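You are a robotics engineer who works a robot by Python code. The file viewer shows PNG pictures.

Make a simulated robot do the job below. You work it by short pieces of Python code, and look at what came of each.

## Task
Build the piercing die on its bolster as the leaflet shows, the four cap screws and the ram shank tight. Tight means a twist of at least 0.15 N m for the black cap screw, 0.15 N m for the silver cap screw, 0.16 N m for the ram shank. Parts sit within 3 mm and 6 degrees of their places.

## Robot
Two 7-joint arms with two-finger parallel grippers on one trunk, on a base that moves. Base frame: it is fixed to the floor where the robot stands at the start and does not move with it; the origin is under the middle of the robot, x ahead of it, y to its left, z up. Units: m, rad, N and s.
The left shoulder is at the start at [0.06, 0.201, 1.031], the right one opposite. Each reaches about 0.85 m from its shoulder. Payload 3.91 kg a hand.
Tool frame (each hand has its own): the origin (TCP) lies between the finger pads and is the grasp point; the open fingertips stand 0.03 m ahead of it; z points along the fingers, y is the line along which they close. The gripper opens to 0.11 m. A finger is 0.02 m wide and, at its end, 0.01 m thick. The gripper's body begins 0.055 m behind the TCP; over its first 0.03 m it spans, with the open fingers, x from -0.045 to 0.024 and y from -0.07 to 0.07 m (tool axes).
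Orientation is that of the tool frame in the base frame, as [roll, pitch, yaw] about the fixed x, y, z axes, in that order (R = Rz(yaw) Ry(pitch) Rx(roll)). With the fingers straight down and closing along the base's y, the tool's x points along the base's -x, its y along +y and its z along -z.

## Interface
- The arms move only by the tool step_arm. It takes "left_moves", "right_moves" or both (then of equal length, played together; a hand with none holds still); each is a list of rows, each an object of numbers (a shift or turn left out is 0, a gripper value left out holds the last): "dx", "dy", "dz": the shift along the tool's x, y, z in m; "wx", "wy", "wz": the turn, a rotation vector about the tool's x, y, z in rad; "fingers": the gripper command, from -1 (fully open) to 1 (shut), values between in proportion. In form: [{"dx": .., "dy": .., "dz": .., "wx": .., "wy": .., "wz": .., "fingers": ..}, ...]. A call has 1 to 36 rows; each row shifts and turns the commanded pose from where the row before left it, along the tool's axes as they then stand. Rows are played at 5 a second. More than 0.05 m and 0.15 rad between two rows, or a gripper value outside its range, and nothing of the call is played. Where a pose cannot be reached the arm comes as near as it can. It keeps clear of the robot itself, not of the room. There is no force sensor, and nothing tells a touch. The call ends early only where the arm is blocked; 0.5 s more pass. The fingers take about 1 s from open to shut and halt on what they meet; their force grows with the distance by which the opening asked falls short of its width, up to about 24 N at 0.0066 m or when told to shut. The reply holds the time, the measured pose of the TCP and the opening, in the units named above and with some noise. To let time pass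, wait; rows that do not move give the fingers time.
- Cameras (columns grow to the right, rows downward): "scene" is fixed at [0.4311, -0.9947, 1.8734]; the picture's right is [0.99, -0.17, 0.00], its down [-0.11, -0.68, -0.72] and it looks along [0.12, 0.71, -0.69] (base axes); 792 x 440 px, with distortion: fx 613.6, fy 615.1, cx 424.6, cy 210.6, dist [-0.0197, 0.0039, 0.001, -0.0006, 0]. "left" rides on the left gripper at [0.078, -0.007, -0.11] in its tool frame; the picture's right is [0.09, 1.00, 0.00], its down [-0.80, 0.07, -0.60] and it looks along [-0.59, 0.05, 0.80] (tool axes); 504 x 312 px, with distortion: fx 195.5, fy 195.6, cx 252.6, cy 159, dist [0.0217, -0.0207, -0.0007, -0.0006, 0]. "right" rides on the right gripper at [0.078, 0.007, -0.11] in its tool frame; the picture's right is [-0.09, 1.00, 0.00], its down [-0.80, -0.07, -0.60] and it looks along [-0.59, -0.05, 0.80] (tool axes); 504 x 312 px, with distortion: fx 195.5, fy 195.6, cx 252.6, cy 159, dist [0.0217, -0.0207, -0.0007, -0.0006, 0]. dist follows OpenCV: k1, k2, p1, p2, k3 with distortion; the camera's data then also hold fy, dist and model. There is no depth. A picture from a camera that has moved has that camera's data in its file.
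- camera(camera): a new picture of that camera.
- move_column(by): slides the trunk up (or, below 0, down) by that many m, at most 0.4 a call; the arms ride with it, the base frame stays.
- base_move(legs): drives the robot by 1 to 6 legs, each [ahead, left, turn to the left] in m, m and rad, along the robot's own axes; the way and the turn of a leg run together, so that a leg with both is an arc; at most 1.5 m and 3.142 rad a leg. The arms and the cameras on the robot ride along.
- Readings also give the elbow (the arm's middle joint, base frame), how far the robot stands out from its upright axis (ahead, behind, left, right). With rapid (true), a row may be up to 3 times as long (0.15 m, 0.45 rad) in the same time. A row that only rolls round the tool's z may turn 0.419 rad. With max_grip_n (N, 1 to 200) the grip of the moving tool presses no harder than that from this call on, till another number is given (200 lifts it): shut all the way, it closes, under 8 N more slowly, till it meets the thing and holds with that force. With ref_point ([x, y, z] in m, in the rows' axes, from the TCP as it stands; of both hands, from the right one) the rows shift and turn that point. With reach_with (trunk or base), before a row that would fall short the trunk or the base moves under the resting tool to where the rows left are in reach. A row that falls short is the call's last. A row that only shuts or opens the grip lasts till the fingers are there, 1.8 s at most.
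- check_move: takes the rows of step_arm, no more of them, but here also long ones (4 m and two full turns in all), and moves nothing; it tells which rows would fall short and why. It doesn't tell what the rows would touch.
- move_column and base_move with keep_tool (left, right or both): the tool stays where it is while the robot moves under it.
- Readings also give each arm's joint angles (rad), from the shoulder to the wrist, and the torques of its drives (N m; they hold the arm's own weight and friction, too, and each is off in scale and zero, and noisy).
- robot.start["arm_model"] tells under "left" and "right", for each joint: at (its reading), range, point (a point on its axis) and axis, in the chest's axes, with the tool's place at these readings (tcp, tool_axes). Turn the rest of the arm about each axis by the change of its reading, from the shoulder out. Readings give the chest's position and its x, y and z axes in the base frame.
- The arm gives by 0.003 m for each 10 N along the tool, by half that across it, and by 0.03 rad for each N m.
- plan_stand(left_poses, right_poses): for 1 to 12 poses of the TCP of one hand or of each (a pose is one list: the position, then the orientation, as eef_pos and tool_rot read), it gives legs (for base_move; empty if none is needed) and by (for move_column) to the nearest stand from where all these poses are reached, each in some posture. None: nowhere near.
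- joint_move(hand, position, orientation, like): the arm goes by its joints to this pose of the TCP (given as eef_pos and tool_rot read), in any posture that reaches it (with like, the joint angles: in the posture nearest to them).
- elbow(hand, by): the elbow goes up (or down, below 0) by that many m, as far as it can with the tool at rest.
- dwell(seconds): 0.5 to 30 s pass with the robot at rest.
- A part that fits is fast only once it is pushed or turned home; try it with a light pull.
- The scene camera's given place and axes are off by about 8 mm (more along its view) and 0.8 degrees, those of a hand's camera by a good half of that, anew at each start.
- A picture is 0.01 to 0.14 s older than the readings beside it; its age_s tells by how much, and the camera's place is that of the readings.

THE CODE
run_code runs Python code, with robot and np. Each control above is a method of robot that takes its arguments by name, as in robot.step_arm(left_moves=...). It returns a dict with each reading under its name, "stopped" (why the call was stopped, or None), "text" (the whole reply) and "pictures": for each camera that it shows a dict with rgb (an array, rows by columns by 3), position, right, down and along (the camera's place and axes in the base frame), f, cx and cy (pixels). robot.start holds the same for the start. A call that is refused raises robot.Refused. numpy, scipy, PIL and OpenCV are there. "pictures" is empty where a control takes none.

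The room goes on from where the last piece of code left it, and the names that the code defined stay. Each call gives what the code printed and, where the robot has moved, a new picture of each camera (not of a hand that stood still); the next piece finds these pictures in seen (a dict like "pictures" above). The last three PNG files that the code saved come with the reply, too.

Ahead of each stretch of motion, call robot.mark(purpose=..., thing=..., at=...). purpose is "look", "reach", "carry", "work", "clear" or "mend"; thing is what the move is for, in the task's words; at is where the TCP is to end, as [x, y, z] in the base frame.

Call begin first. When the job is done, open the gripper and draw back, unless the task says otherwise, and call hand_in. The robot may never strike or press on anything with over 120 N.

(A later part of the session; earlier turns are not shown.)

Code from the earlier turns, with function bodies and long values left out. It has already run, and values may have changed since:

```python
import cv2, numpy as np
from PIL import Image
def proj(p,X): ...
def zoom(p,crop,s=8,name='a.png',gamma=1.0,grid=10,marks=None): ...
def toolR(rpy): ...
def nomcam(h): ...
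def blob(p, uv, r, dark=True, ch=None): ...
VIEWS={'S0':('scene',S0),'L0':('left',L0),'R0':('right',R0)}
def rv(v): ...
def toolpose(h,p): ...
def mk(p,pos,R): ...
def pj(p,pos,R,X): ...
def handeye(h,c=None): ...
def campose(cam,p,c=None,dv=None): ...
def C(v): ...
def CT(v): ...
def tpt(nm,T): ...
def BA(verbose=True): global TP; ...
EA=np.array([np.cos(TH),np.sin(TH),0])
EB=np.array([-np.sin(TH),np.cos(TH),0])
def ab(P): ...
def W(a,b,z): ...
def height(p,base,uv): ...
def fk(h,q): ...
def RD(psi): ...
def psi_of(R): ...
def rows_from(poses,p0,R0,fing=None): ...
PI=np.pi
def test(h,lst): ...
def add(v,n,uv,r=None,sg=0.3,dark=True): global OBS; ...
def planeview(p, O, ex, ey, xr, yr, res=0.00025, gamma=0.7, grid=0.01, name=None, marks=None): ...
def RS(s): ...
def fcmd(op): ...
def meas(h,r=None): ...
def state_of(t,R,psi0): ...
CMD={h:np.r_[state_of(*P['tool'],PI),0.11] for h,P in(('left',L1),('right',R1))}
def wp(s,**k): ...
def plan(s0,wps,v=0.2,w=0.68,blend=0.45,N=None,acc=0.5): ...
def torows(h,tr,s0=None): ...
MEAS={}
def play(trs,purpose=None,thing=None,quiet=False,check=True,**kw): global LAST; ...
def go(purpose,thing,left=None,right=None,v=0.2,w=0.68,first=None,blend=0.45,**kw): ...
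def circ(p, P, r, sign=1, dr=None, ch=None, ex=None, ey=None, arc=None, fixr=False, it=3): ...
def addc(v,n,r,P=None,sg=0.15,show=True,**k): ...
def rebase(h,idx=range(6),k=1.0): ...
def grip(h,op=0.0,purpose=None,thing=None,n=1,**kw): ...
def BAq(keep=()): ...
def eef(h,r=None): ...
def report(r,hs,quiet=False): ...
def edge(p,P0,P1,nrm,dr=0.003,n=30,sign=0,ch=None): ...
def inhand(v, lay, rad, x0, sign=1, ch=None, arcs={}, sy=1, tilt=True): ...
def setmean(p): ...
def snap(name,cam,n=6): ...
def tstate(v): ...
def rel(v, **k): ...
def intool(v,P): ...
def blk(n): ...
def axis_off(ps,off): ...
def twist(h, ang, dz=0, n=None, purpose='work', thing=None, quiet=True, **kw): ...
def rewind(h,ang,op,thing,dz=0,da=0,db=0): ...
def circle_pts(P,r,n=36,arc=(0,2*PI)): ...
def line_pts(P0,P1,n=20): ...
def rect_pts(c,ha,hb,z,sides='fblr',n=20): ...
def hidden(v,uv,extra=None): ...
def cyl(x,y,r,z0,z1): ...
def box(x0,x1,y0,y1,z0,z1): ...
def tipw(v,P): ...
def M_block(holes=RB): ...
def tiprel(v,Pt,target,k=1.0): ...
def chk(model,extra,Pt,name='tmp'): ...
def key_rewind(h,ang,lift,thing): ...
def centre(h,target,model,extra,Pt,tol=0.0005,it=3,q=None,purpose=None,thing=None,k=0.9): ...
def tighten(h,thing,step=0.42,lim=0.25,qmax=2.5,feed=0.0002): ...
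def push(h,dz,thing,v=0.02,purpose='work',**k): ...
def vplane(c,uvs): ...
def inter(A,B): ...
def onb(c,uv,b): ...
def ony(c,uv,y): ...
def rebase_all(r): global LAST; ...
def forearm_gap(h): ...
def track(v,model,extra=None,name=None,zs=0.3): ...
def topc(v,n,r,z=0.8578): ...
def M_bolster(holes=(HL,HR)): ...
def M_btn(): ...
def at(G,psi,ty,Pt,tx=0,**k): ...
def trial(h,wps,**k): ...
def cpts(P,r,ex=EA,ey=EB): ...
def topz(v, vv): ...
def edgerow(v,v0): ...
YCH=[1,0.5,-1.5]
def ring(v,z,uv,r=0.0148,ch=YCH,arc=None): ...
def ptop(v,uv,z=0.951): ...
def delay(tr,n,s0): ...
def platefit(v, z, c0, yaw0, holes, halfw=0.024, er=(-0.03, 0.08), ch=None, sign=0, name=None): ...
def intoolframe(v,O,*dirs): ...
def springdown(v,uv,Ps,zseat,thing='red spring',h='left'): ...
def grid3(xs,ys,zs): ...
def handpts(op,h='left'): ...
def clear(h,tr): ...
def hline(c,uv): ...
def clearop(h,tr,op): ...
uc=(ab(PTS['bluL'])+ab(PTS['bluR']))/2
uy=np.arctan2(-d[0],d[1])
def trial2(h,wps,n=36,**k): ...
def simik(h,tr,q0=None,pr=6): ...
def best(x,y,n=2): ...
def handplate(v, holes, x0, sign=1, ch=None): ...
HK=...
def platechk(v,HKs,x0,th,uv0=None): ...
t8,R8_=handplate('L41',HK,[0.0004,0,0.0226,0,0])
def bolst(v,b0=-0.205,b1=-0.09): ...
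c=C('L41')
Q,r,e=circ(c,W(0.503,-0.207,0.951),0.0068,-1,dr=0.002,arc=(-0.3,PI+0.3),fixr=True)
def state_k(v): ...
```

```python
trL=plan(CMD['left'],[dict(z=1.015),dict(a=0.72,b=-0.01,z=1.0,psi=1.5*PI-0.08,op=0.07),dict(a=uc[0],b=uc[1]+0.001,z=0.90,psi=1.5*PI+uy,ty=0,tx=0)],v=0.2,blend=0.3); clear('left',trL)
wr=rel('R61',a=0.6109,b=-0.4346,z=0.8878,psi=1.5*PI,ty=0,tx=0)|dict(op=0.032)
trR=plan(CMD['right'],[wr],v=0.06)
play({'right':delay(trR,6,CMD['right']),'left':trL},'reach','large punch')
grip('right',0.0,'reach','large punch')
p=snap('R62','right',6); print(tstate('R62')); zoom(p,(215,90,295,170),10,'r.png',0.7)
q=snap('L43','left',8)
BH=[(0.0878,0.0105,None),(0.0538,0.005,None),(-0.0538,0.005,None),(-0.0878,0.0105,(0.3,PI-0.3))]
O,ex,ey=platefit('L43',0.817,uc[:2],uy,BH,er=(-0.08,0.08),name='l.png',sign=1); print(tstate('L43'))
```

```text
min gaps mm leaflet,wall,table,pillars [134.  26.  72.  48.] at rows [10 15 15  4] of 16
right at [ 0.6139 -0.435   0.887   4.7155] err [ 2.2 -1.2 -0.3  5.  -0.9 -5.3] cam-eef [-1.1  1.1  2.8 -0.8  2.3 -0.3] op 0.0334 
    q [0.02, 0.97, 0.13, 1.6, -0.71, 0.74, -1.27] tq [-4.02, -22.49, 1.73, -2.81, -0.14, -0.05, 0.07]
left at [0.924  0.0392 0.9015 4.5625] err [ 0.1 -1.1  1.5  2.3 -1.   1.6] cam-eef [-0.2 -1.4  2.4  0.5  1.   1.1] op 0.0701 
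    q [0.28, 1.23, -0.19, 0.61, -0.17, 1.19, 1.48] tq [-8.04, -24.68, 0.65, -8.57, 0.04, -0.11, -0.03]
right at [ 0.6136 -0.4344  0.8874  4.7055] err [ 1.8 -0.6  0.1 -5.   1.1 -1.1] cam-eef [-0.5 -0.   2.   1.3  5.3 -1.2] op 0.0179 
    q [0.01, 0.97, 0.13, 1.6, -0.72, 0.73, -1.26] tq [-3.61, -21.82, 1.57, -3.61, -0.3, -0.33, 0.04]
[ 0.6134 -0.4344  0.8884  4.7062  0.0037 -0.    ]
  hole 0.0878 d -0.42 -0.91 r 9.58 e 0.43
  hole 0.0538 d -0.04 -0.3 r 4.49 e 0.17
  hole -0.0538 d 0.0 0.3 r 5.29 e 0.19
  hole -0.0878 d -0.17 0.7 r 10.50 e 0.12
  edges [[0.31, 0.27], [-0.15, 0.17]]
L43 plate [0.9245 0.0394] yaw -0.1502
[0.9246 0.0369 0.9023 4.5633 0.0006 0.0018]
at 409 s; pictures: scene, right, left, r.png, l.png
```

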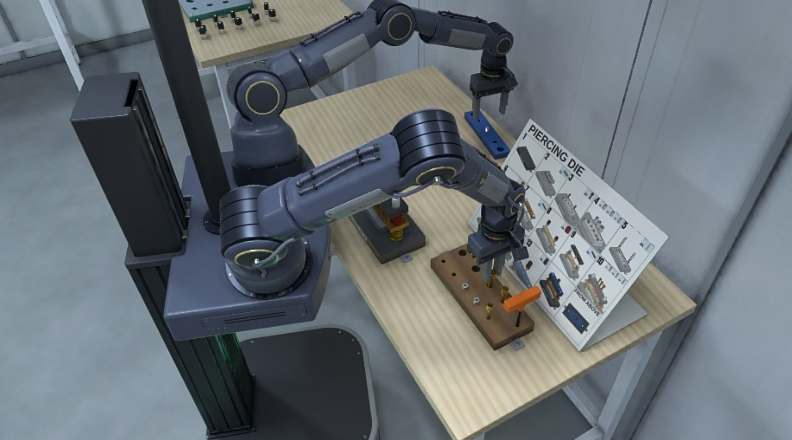

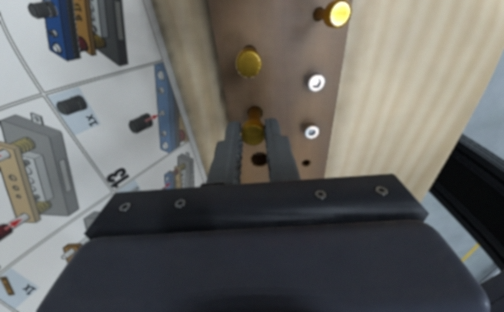

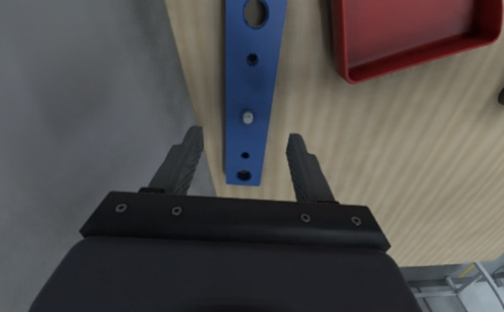

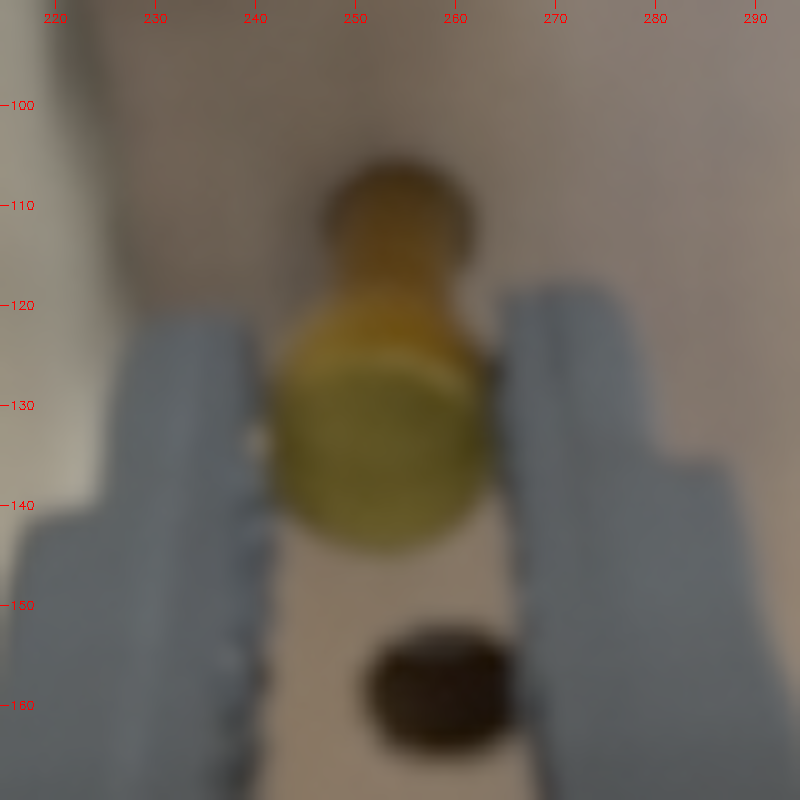

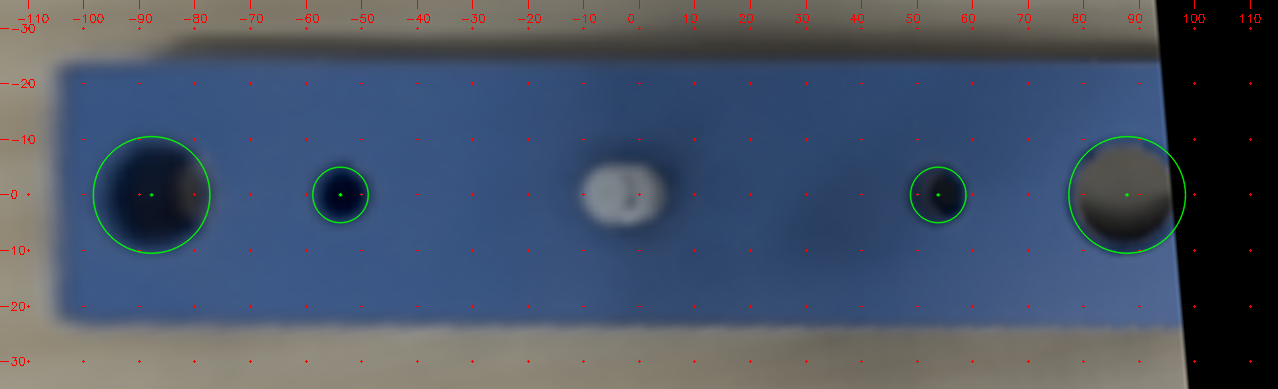

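```python
BLU=(ab(O)[:2].copy(),np.arctan2(ex@EB,ex@EA))
ZK=0.9263
c=CMD['right']
t1=plan(c,[dict(da=-0.0018,dz=0.003),dict(dz=0.03)],v=0.05,acc=0.3)
g=dict(a=0.5007+0.0003,b=-0.1448+0.0012,z=ZK+0.087+0.005)
t2=plan(t1[-1],[dict(z=1.0,a=0.605,b=-0.42),dict(a=0.54,b=-0.25,z=1.062),g|dict(z=1.055),g],v=0.2,blend=0.35)
play({'right':np.vstack([t1[:-1],t2])},'carry','large punch')
p=snap('R63','right',8); print(tstate('R63')); zoom(p,(200,0,310,185),6,'r.png',0.6)
```

```text
right at [ 0.5004 -0.1449  1.02    4.7055] err [-0.6 -1.3  1.7 -5.   3.1  0.9] cam-eef [ 1.7  0.6  3.1 -0.3  0.4 -1.3] op 0.0179 
    q [-0.65, 0.78, 0.31, 1.86, -0.57, 0.9, -0.55] tq [-2.77, -17.7, 1.3, -3.77, -0.22, -0.11, 0.12]
[ 0.5013 -0.1446  1.0216  4.7054  0.0032  0.002 ]
at 413 s; pictures: scene, right, r.png
```

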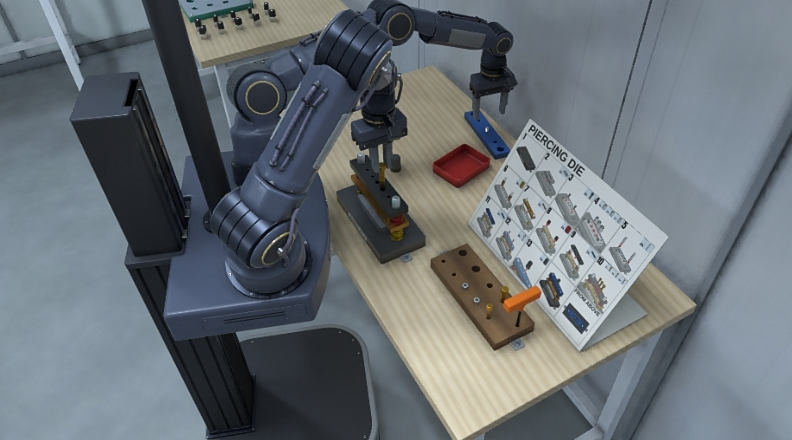

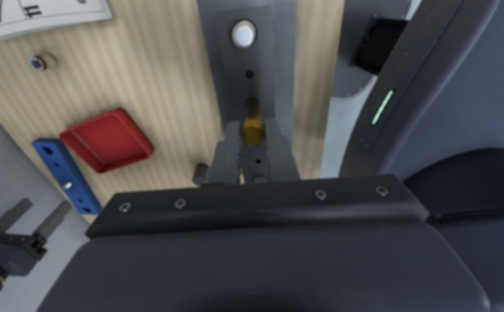

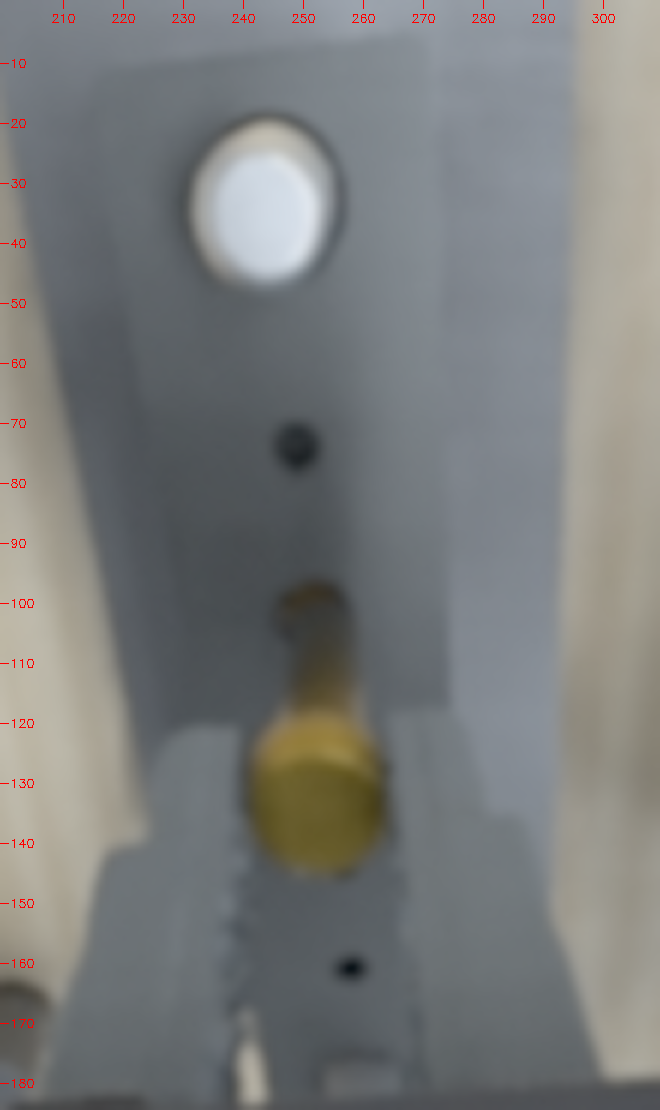

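```python
def enh(v,crop,s,name=None,marks=None,lo=1,hi=99):
    p=VIEWS[v][1]; g=p['f32'][crop[1]:crop[3],crop[0]:crop[2]]; a,b=np.percentile(g,[lo,hi]); q=dict(p); q['f32']=np.clip((p['f32']-a)/(b-a)*255,0,255).astype(np.float32)
    return zoom(q,crop,s,name,0.8,10,marks)
p=snap('R63','right',24); c=C('R63')
def kfit(v,z=ZK,r=0.0038,ss=(-0.0538,0.0538)):
    c=C(v); o=[]
    for s in ss:
        Q,rr,e=circ(c,W(0.5007,-0.1204+s,z),r,1,dr=0.0025); o.append(ab(Q)); print('  screw hole',s,ab(Q),'r %.2f e %.2f'%(rr*1e3,e*1e3))
    return o
o=kfit('R63')
Q,r,e=circ(c,W(0.5015,-0.208,0.951),0.0068,-1,dr=0.002); print('pillar',ab(Q),r,e)
Qb,r,e=circ(c,W(0.501,-0.145,ZK),0.007,1,dr=0.002,arc=(PI*1.25,PI*2.1),fixr=True); print('big',ab(Qb),e)
PT=np.array([0,0,0.087]); print('tip',ab(tipw('R63',PT)))
a=enh('R63',(236,88,272,128),20,lo=0,hi=90); b=enh('R63',(236,88,272,128),20,marks=[proj(c,cpts(Qb,0.007)),proj(c,cpts(tipw('R63',PT),0.0055))],lo=0,hi=90)
Image.fromarray(np.hstack([a,b])).save('r.png')
s=snap('S18','scene',16); enh('S18',(355,150,410,215),14,'s.png',marks=[proj(C('S18'),tipw('R63',PT))],hi=85);
```

```text
screw hole -0.0538 [ 0.5022 -0.1729  0.9263] r 3.61 e 0.09
  screw hole 0.0538 [ 0.5019 -0.0648  0.9263] r 2.61 e 0.14
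pillar [ 0.5027 -0.2083  0.951 ] 0.008455560673424152 0.0005013832642145048
big [ 0.5023 -0.1438  0.9263] 0.00030471985376445134
tip [ 0.5014 -0.1449  0.9346]
at 413 s; pictures: r.png, s.png
```

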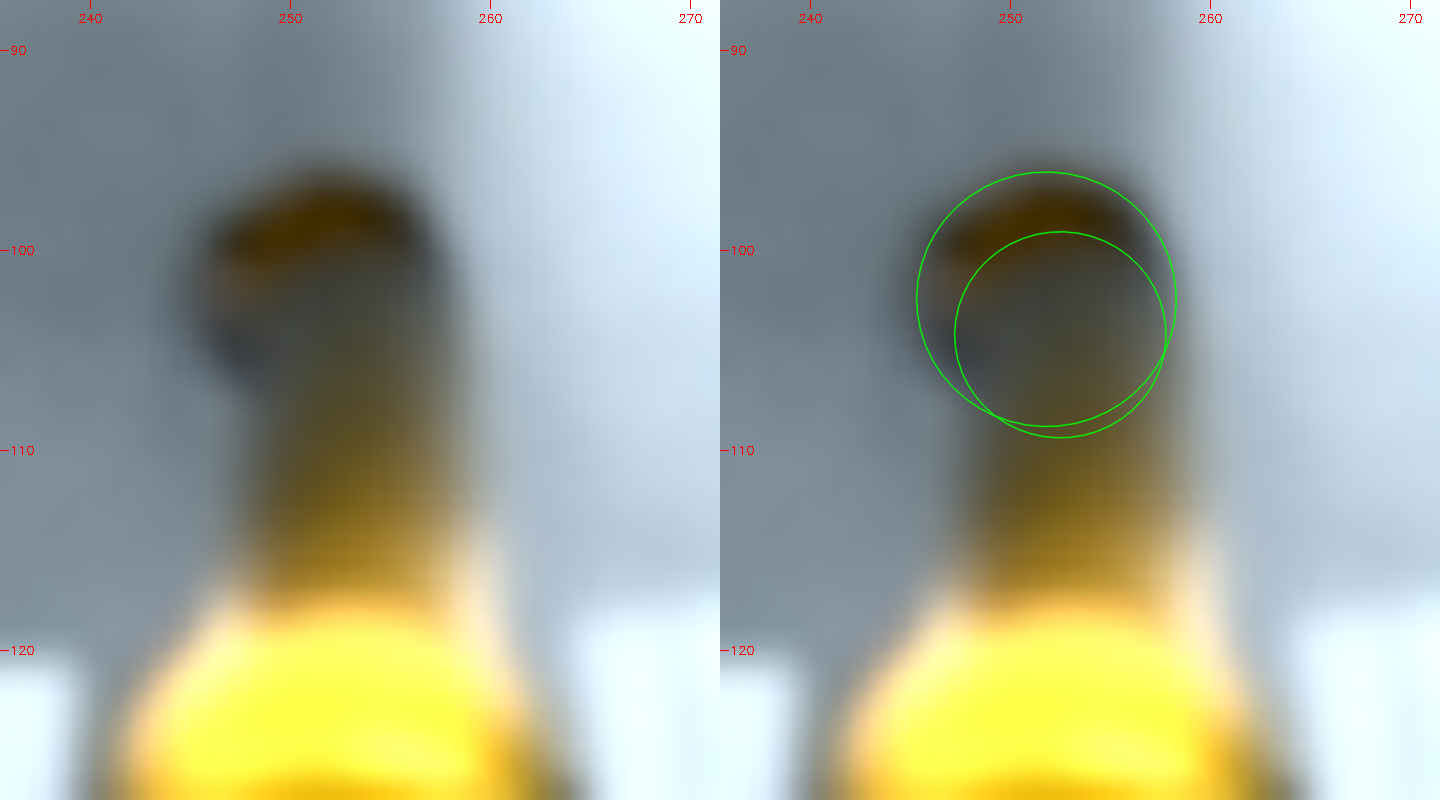

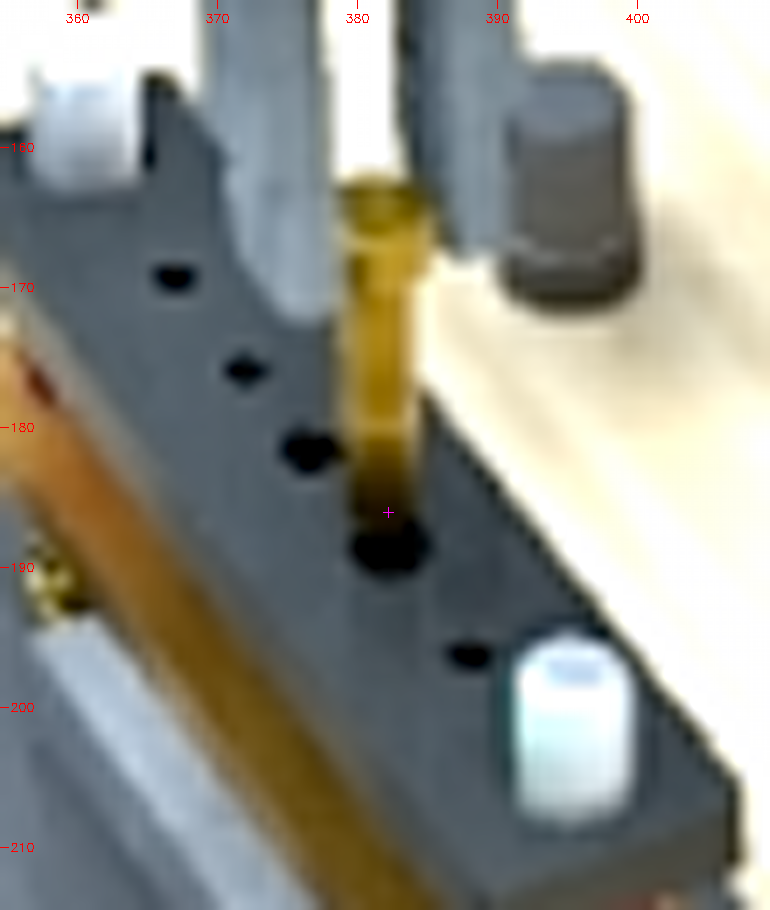

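```python
PT=np.array([-0.0003,0.0009,0.087])
print(ab(tipw('R63',PT)))
go('carry','large punch',right=[dict(da=0.0014,db=0.0006,dz=-0.0055)],v=0.03)
def pchk(v,PT,s,rh,rs):
    snap(v,'right',16); c=C(v); o=kfit(v,ss=(-0.0538,))[0]
    hole=W(o[0]-0.003*(s+0.0538),o[1]+s+0.0538,ZK); t=tipw(v,PT); e=ab(hole)-ab(t); print('tip',ab(t),'to hole',e*1e3)
    a=enh(v,(236,88,272,128),20,lo=0,hi=80); b=enh(v,(236,88,272,128),20,marks=[proj(c,cpts(hole,rh)),proj(c,cpts(t,rs))],lo=0,hi=80)
    Image.fromarray(np.hstack([a,b])).save('r.png')
    snap('Stmp','scene',12); enh('Stmp',(355,150,410,215),14,'s.png',marks=[proj(C('Stmp'),t)],hi=85)
    return e
e=pchk('R64',PT,-0.0246,0.007,0.0055)
```

```text
[ 0.5005 -0.1446  0.9346]
right at [ 0.5007 -0.1439  1.0147  4.7065] err [-1.7 -0.9  1.9 -4.   3.1  1.9] cam-eef [ 1.9  0.1  0.7 -1.2  2.1 -1.5] op 0.0179 
    q [-0.65, 0.8, 0.3, 1.86, -0.58, 0.88, -0.55] tq [-2.41, -18.69, 1.66, -3.5, -0.14, -0.12, 0.07]
  screw hole -0.0538 [ 0.5015 -0.1727  0.9263] r 3.69 e 0.08
tip [ 0.501  -0.1439  0.9281] to hole [ 0.4692  0.4054 -1.7561]
at 415 s; pictures: scene, right, r.png, s.png
```

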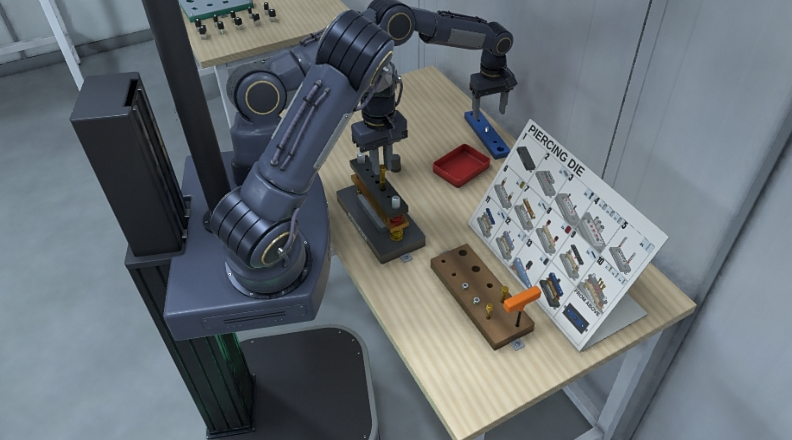

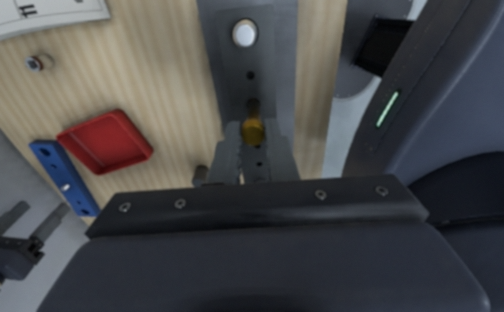

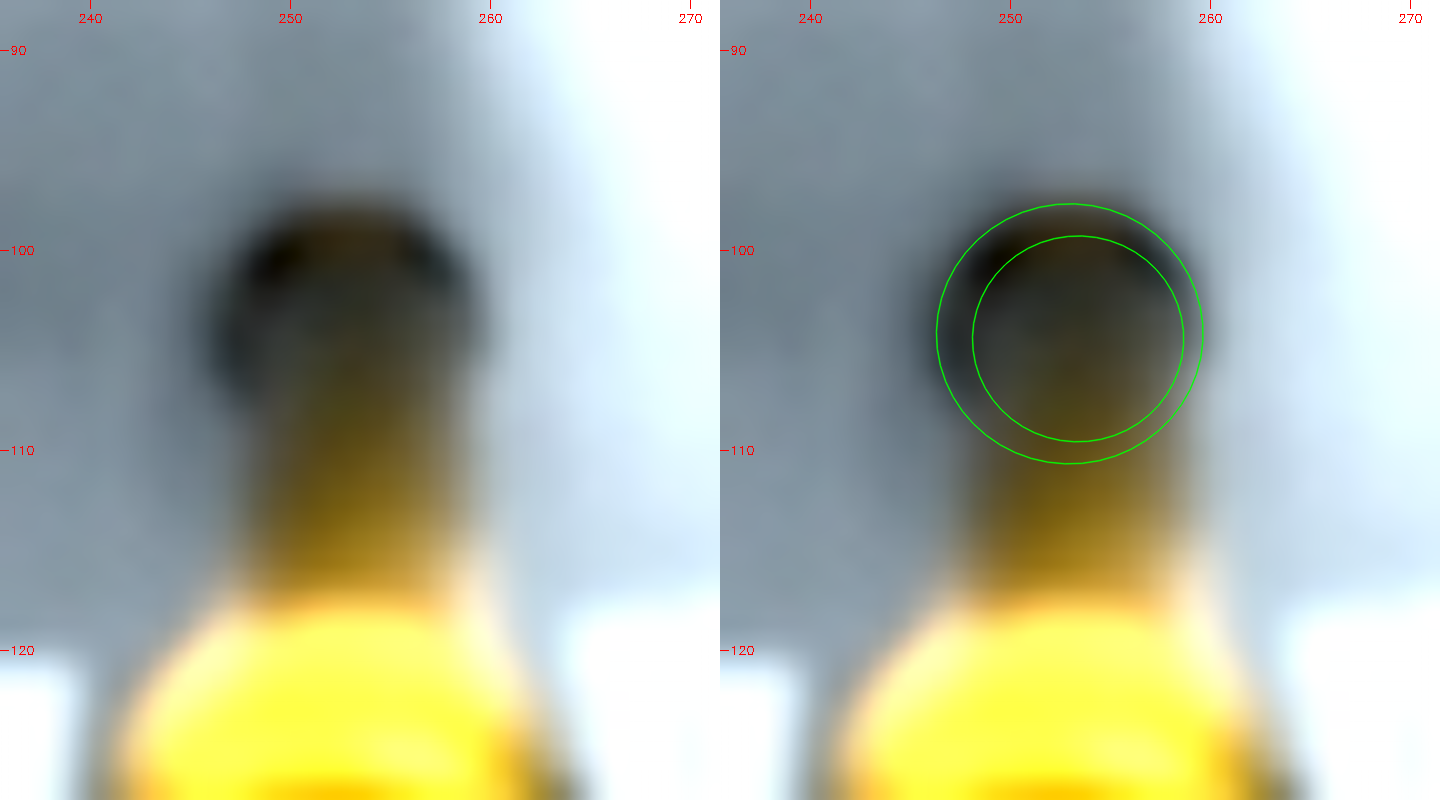

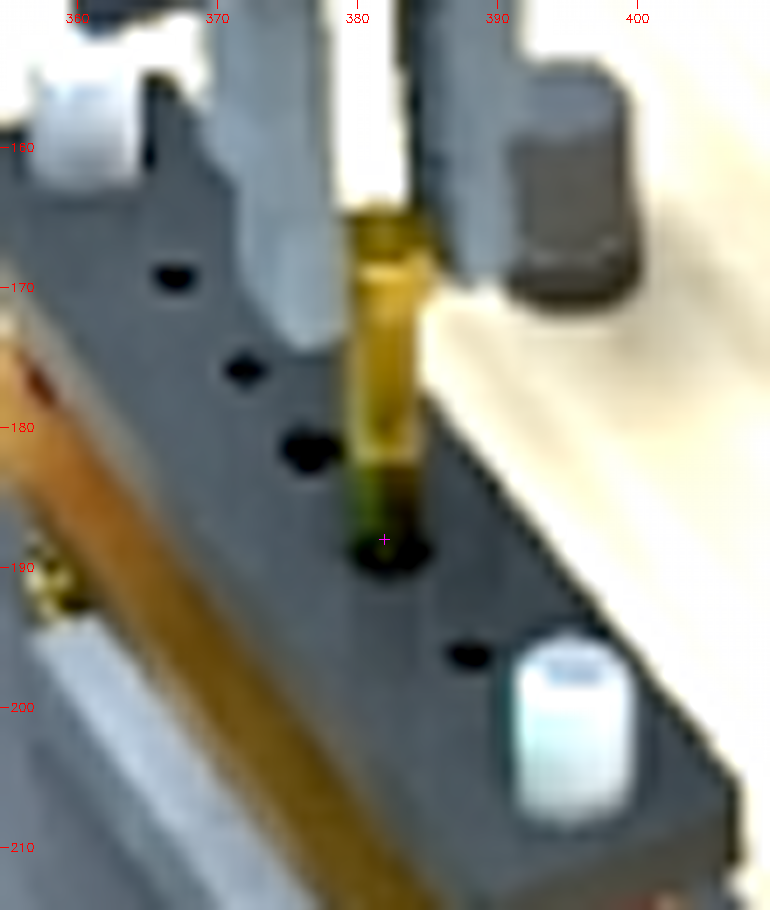

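```python
def punchin(e,thing,zend):
    m=push('right',-0.009,thing,v=0.03,purpose='carry',da=0.7*e[0],db=0.7*e[1])
    if m<-0.0065:
        push('right',zend-MEAS['right'][2]-0.0025,thing,v=0.05,purpose='carry')
    snap('tmp','right',6); print(tstate('tmp')); enh('tmp',(215,60,295,170),8,'r.png')
punchin(e,'large punch',0.9578)
```

```text
moved -9.8 of -9.0 pos [ 0.5017 -0.1438  1.0049] err [-1.  -1.1  1.1 -4.   3.1  1.9] op 0.0179 tq [-2.55, -17.59, 1.59, -3.53, -0.03, -0.02, 0.06]
moved -47.4 of -49.6 pos [ 0.5028 -0.1434  0.9575] err [ 0.1 -0.7  3.3 -2.   0.1 -2.3] op 0.0179 tq [-1.93, -16.51, 0.4, -2.43, -0.41, -0.41, 0.02]
[ 0.5025 -0.1435  0.9581  4.7073  0.0014 -0.0007]
at 417 s; pictures: scene, right, r.png
```

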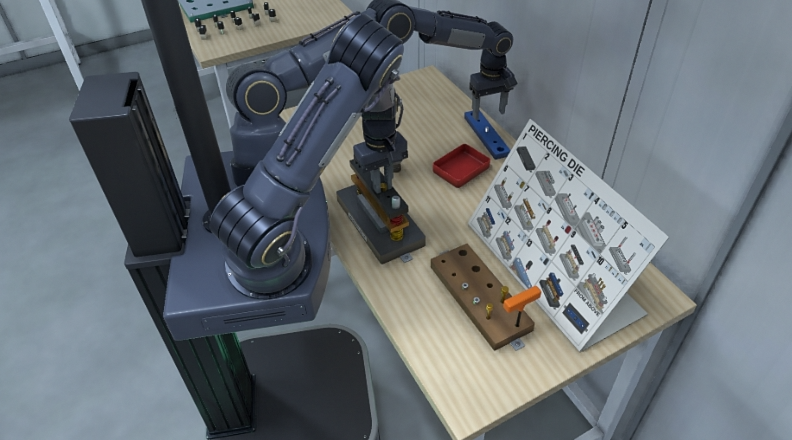

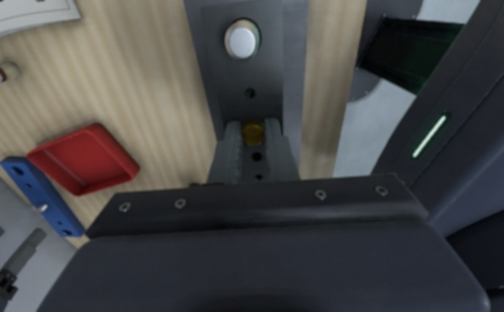

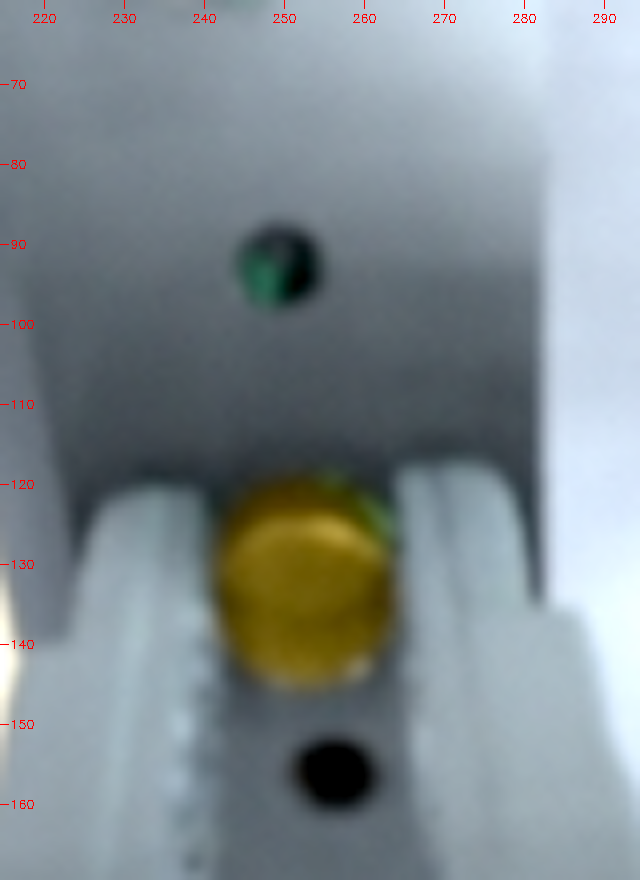

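```python
def topunch(a,b,op,thing,prev):
    robot.mark(purpose='clear',thing=prev,at=W(*CMD['right'][:2],1.0).round(3).tolist())
    play({'right':np.array([wp(CMD['right'],dz=0.002,op=op)]*3)},quiet=True)
    g=dict(a=a,b=b,z=0.8868,psi=1.5*PI+0.002,ty=0,tx=0)
    go('reach',thing,right=[dict(z=1.015),dict(a=(a+0.55)/2,b=-0.36,z=1.0),g|dict(z=0.94),g],v=0.22,blend=0.35)
def headchk(v,r,z=0.8665):
    snap(v,'right',10); c=C(v); s=tstate(v)
    Q,rr,e=circ(c,W(s[0],s[1],z),r,-1,ch=YCH,dr=0.003,arc=(-0.4,PI+0.4),fixr=True); print('head',ab(Q),'hand',s,'off',(ab(Q)-s[:3])*1e3,e)
    enh(v,(225,95,285,155),14,'r.png',marks=[proj(c,cpts(Q,r))]); return ab(Q)-s[:3]
topunch(0.6100,-0.4838,0.032,'middle punch','large punch')
o=headchk('R65',0.0076)
```

```text
right at [ 0.6111 -0.4837  0.8869  4.7165] err [1.1 0.1 0.1 2.1 3.  1.6] cam-eef [-0.5 -1.8  0.4 -0.5  2.  -0.2] op 0.0321 
    q [0.12, 0.95, 0.14, 1.56, -0.71, 0.75, -1.39] tq [-4.28, -22.53, 1.79, -3.1, -0.1, 0.0, 0.12]
head [ 0.6112 -0.4852  0.8665] hand [ 0.6108 -0.4846  0.8871  4.7162  0.004   0.0015] off [  0.3869  -0.573  -20.6093] 0.00020887925695129965
at 422 s; pictures: scene, right, r.png
```

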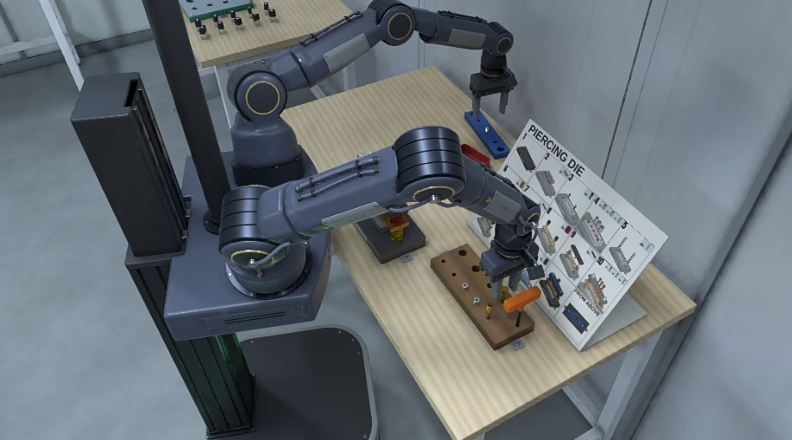

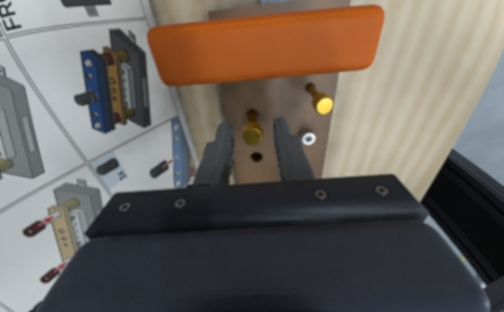

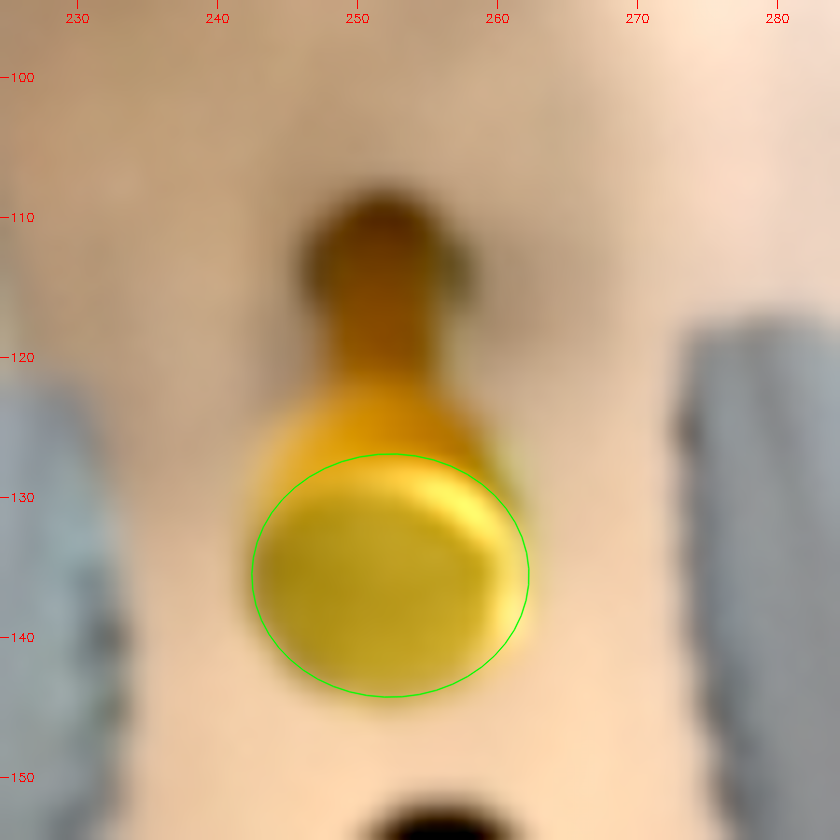

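```python
def shankfit(v,z0=0.045,z1=0.066,rs=0.004):
    # lateral (tool y) position of the shank from its two edges
    ct=CT(v); o=[edge(ct,np.array([0,sg*rs,z0]),np.array([0,sg*rs,z1]),np.array([0,1.,0]),dr=0.002,sign=-sg,ch=YCH) for sg in(-1,1)]
    m=(o[0]+o[1])/2; print('shank y',m*1e3,'r',(rs+(o[1]-o[0])/2)*1e3); return m
def carrypunch(s,PT,thing):
    t1=plan(CMD['right'],[dict(dz=0.033)],v=0.05,acc=0.3)
    g=dict(a=0.5014+PT[1],b=-0.1204+s+0.0019+PT[0],z=ZK+PT[2]+0.0008,psi=1.5*PI)
    t2=plan(t1[-1],[dict(z=1.0,da=-0.005,db=0.015),dict(a=0.54,b=-0.25,z=1.062),g|dict(z=1.05),g],v=0.2,blend=0.35)
    play({'right':np.vstack([t1[:-1],t2])},'carry',thing)
grip('right',0.0,'reach','middle punch')
o=headchk('R66',0.0076); m=shankfit('R66',0.046,0.06)
PT=np.array([-o[1],m.mean(),0.0856]); print(PT)
carrypunch(0.0031,PT,'middle punch')
e=pchk('R67',PT,0.0031,0.0053,0.004)
```

```text
right at [ 0.6107 -0.4841  0.8872  4.7165] err [ 0.7 -0.3  0.4  2.1  3.  -0.6] cam-eef [-0.6 -1.7  0.4 -0.6  1.8  0.5] op 0.0144 
    q [0.12, 0.95, 0.14, 1.56, -0.71, 0.76, -1.39] tq [-4.14, -23.15, 1.83, -3.07, -0.13, -0.07, 0.06]
head [ 0.6104 -0.4854  0.8665] hand [ 0.6104 -0.485   0.8874  4.7162  0.0039 -0.0004] off [ -0.0219  -0.4004 -20.9143] 0.00028573241633475115
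shank y [-0.4908 -0.983 ] r [3.6856 3.3448]
[ 0.0004 -0.0007  0.0856]
right at [ 0.5002 -0.116   1.0154  4.7165] err [-0.4 -1.   2.7  4.1  5.   1.6] cam-eef [ 2.5 -0.3  1.5  0.8 -0.1  0.1] op 0.0144 
    q [-0.7, 0.84, 0.32, 1.8, -0.57, 0.91, -0.51] tq [-2.4, -19.01, 1.98, -3.96, -0.01, 0.03, 0.02]
  screw hole -0.0538 [ 0.502  -0.1728  0.9263] r 4.02 e 0.09
tip [ 0.5024 -0.117   0.9306] to hole [-0.4905  1.0402 -4.2707]
at 428 s; pictures: scene, right, r.png, s.png
```

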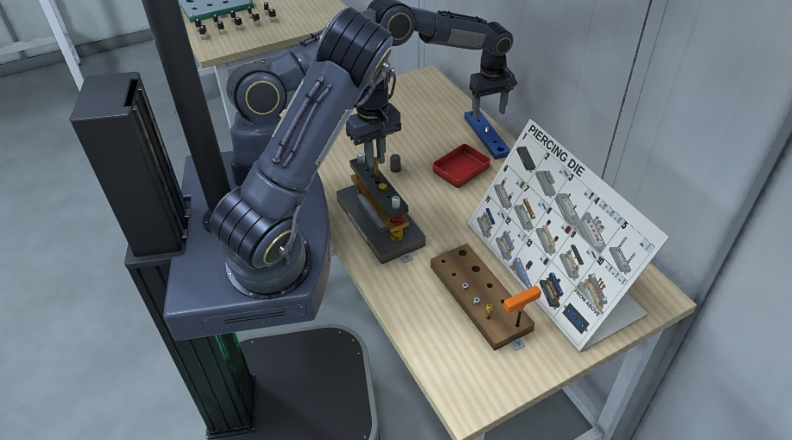

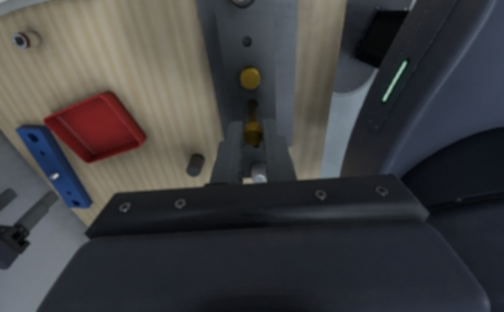

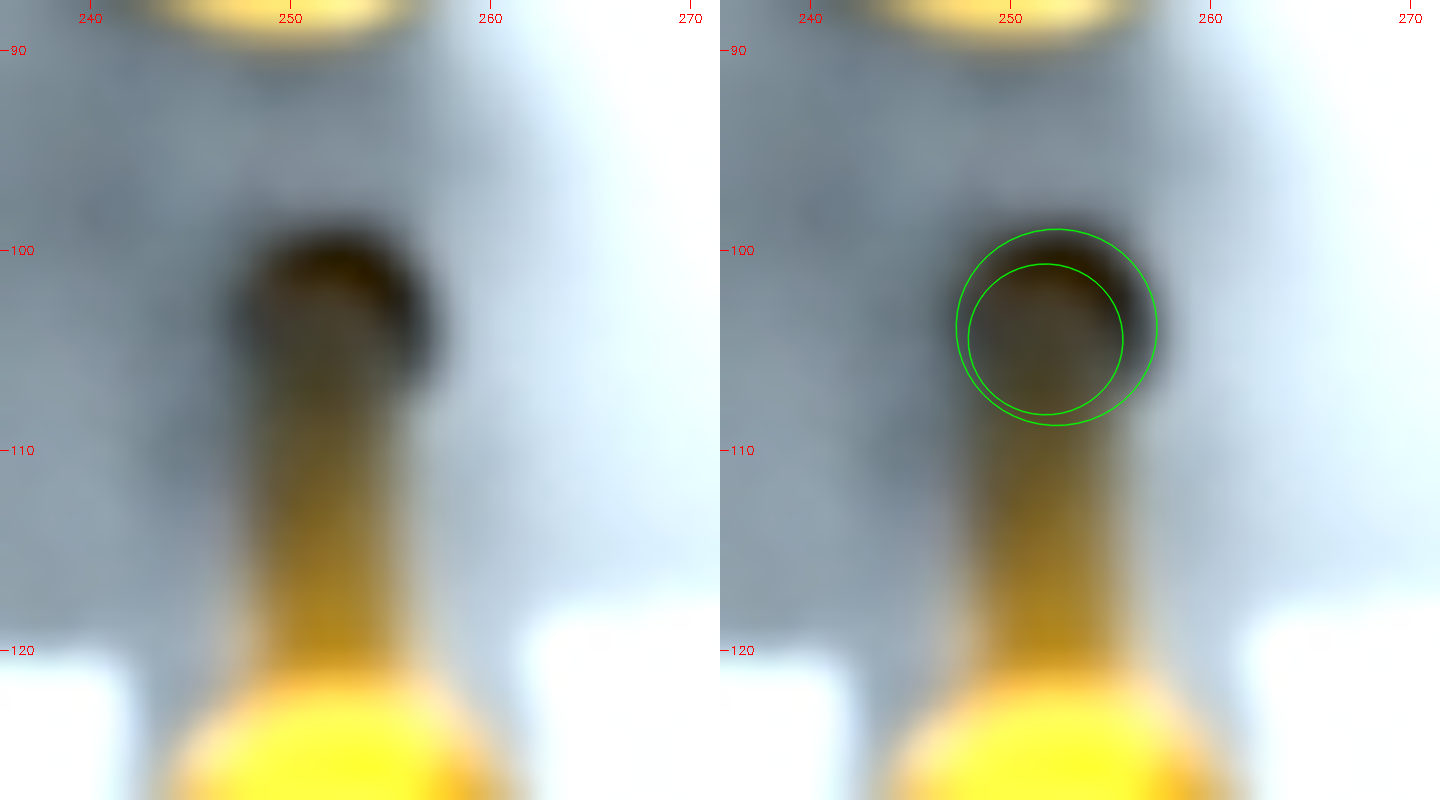

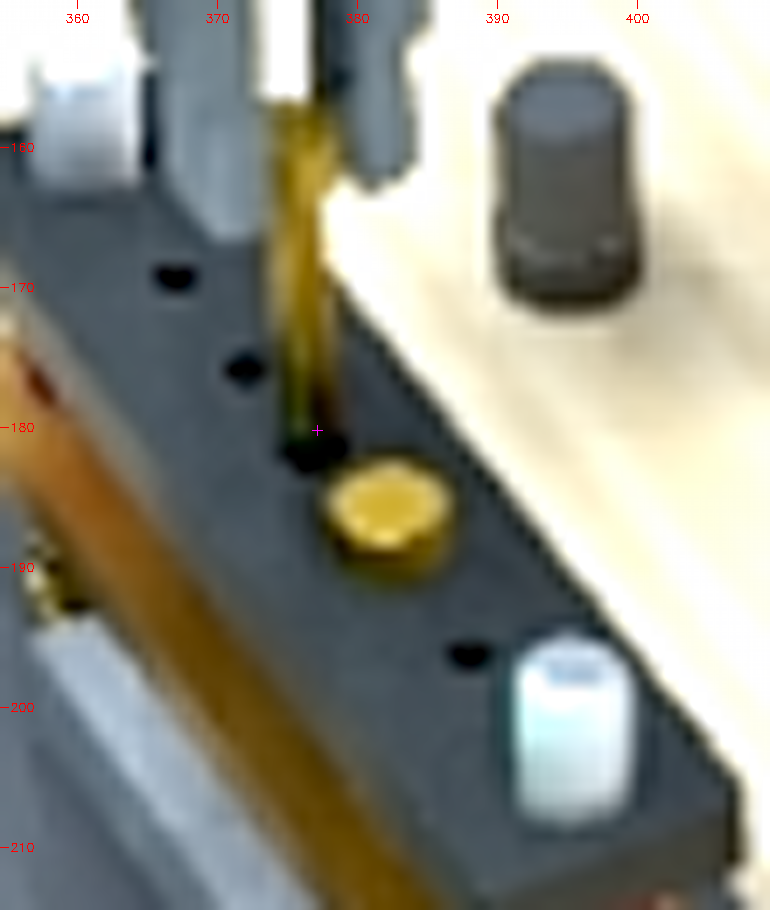

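```python
def punchin(e,thing,zend,dz=0.009):
    m=push('right',-dz,thing,v=0.03,purpose='carry',da=e[0],db=e[1])
    if m<-dz+0.002:
        push('right',zend-MEAS['right'][2]-0.0025,thing,v=0.05,purpose='carry')
    snap('tmp','right',6); print(tstate('tmp')); enh('tmp',(215,60,295,170),8,'r.png')
punchin((-0.0006,0.0005),'middle punch',0.9567,0.0105)
```

```text
moved -10.9 of -10.5 pos [ 0.5002 -0.1149  1.0045] err [ 0.1 -0.4  2.3  4.1  5.   3.6] op 0.0144 tq [-2.36, -19.54, 1.6, -3.28, -0.08, -0.04, 0.07]
moved -47.3 of -50.3 pos [ 0.5004 -0.1151  0.9572] err [ 0.4 -0.6  5.3  5.1  5.   1.6] op 0.0144 tq [-2.37, -13.15, 1.43, -1.8, 0.09, -0.48, 0.03]
[ 0.5007 -0.116   0.9581  4.7173  0.0063  0.0014]
at 431 s; pictures: scene, right, r.png
```

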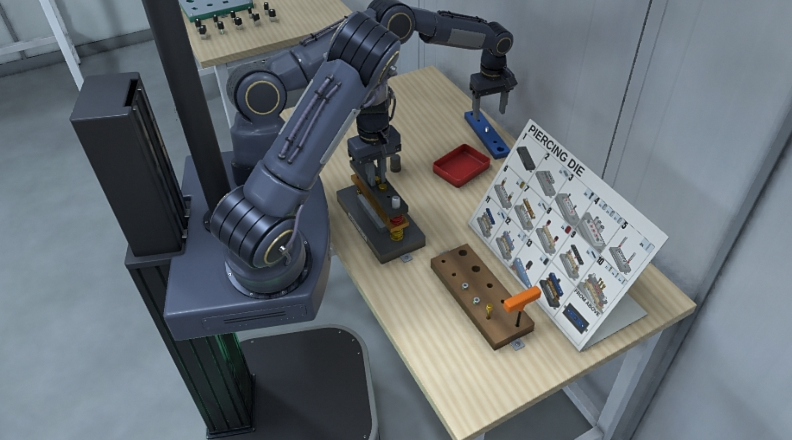

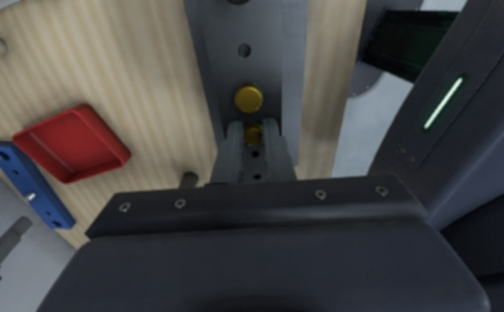

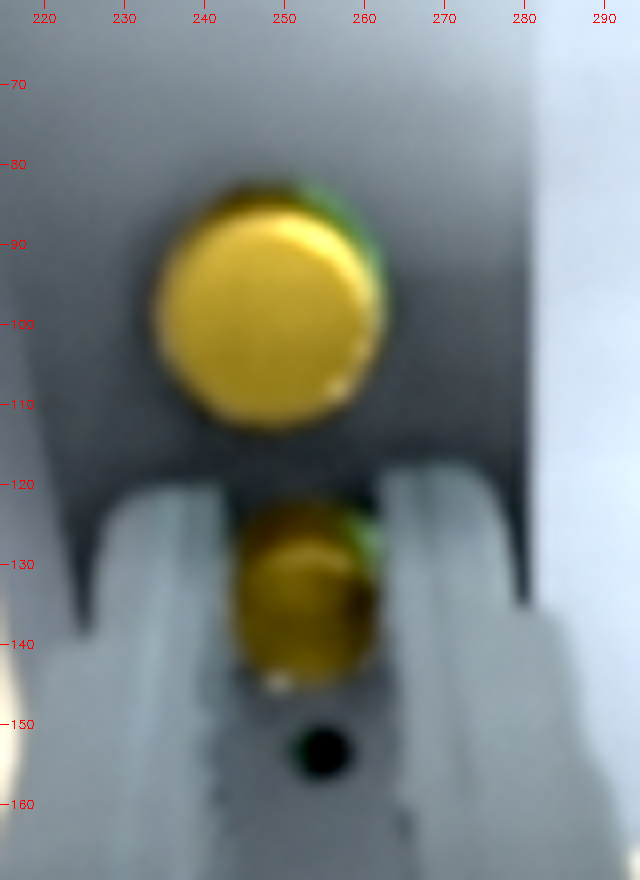

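```python
topunch(0.5580,-0.5036,0.03,'small punch','middle punch')
o=headchk('R68',0.006)
```

```text
right at [ 0.5575 -0.5038  0.889   4.7165] err [-0.5 -0.2  2.2  2.1 -4.   4.6] cam-eef [-1.3 -1.   1.3 -2.5  3.9  0.3] op 0.0297 
    q [0.2, 0.84, 0.12, 1.74, -0.75, 0.66, -1.41] tq [-3.95, -20.87, 1.66, -2.61, -0.12, -0.01, 0.1]
head [ 0.5588 -0.5054  0.8665] hand [ 0.5569 -0.5043  0.8897  4.7152 -0.0021  0.0048] off [  1.8717  -1.0918 -23.1731] 0.000232103068060782
at 435 s; pictures: scene, right, r.png
```

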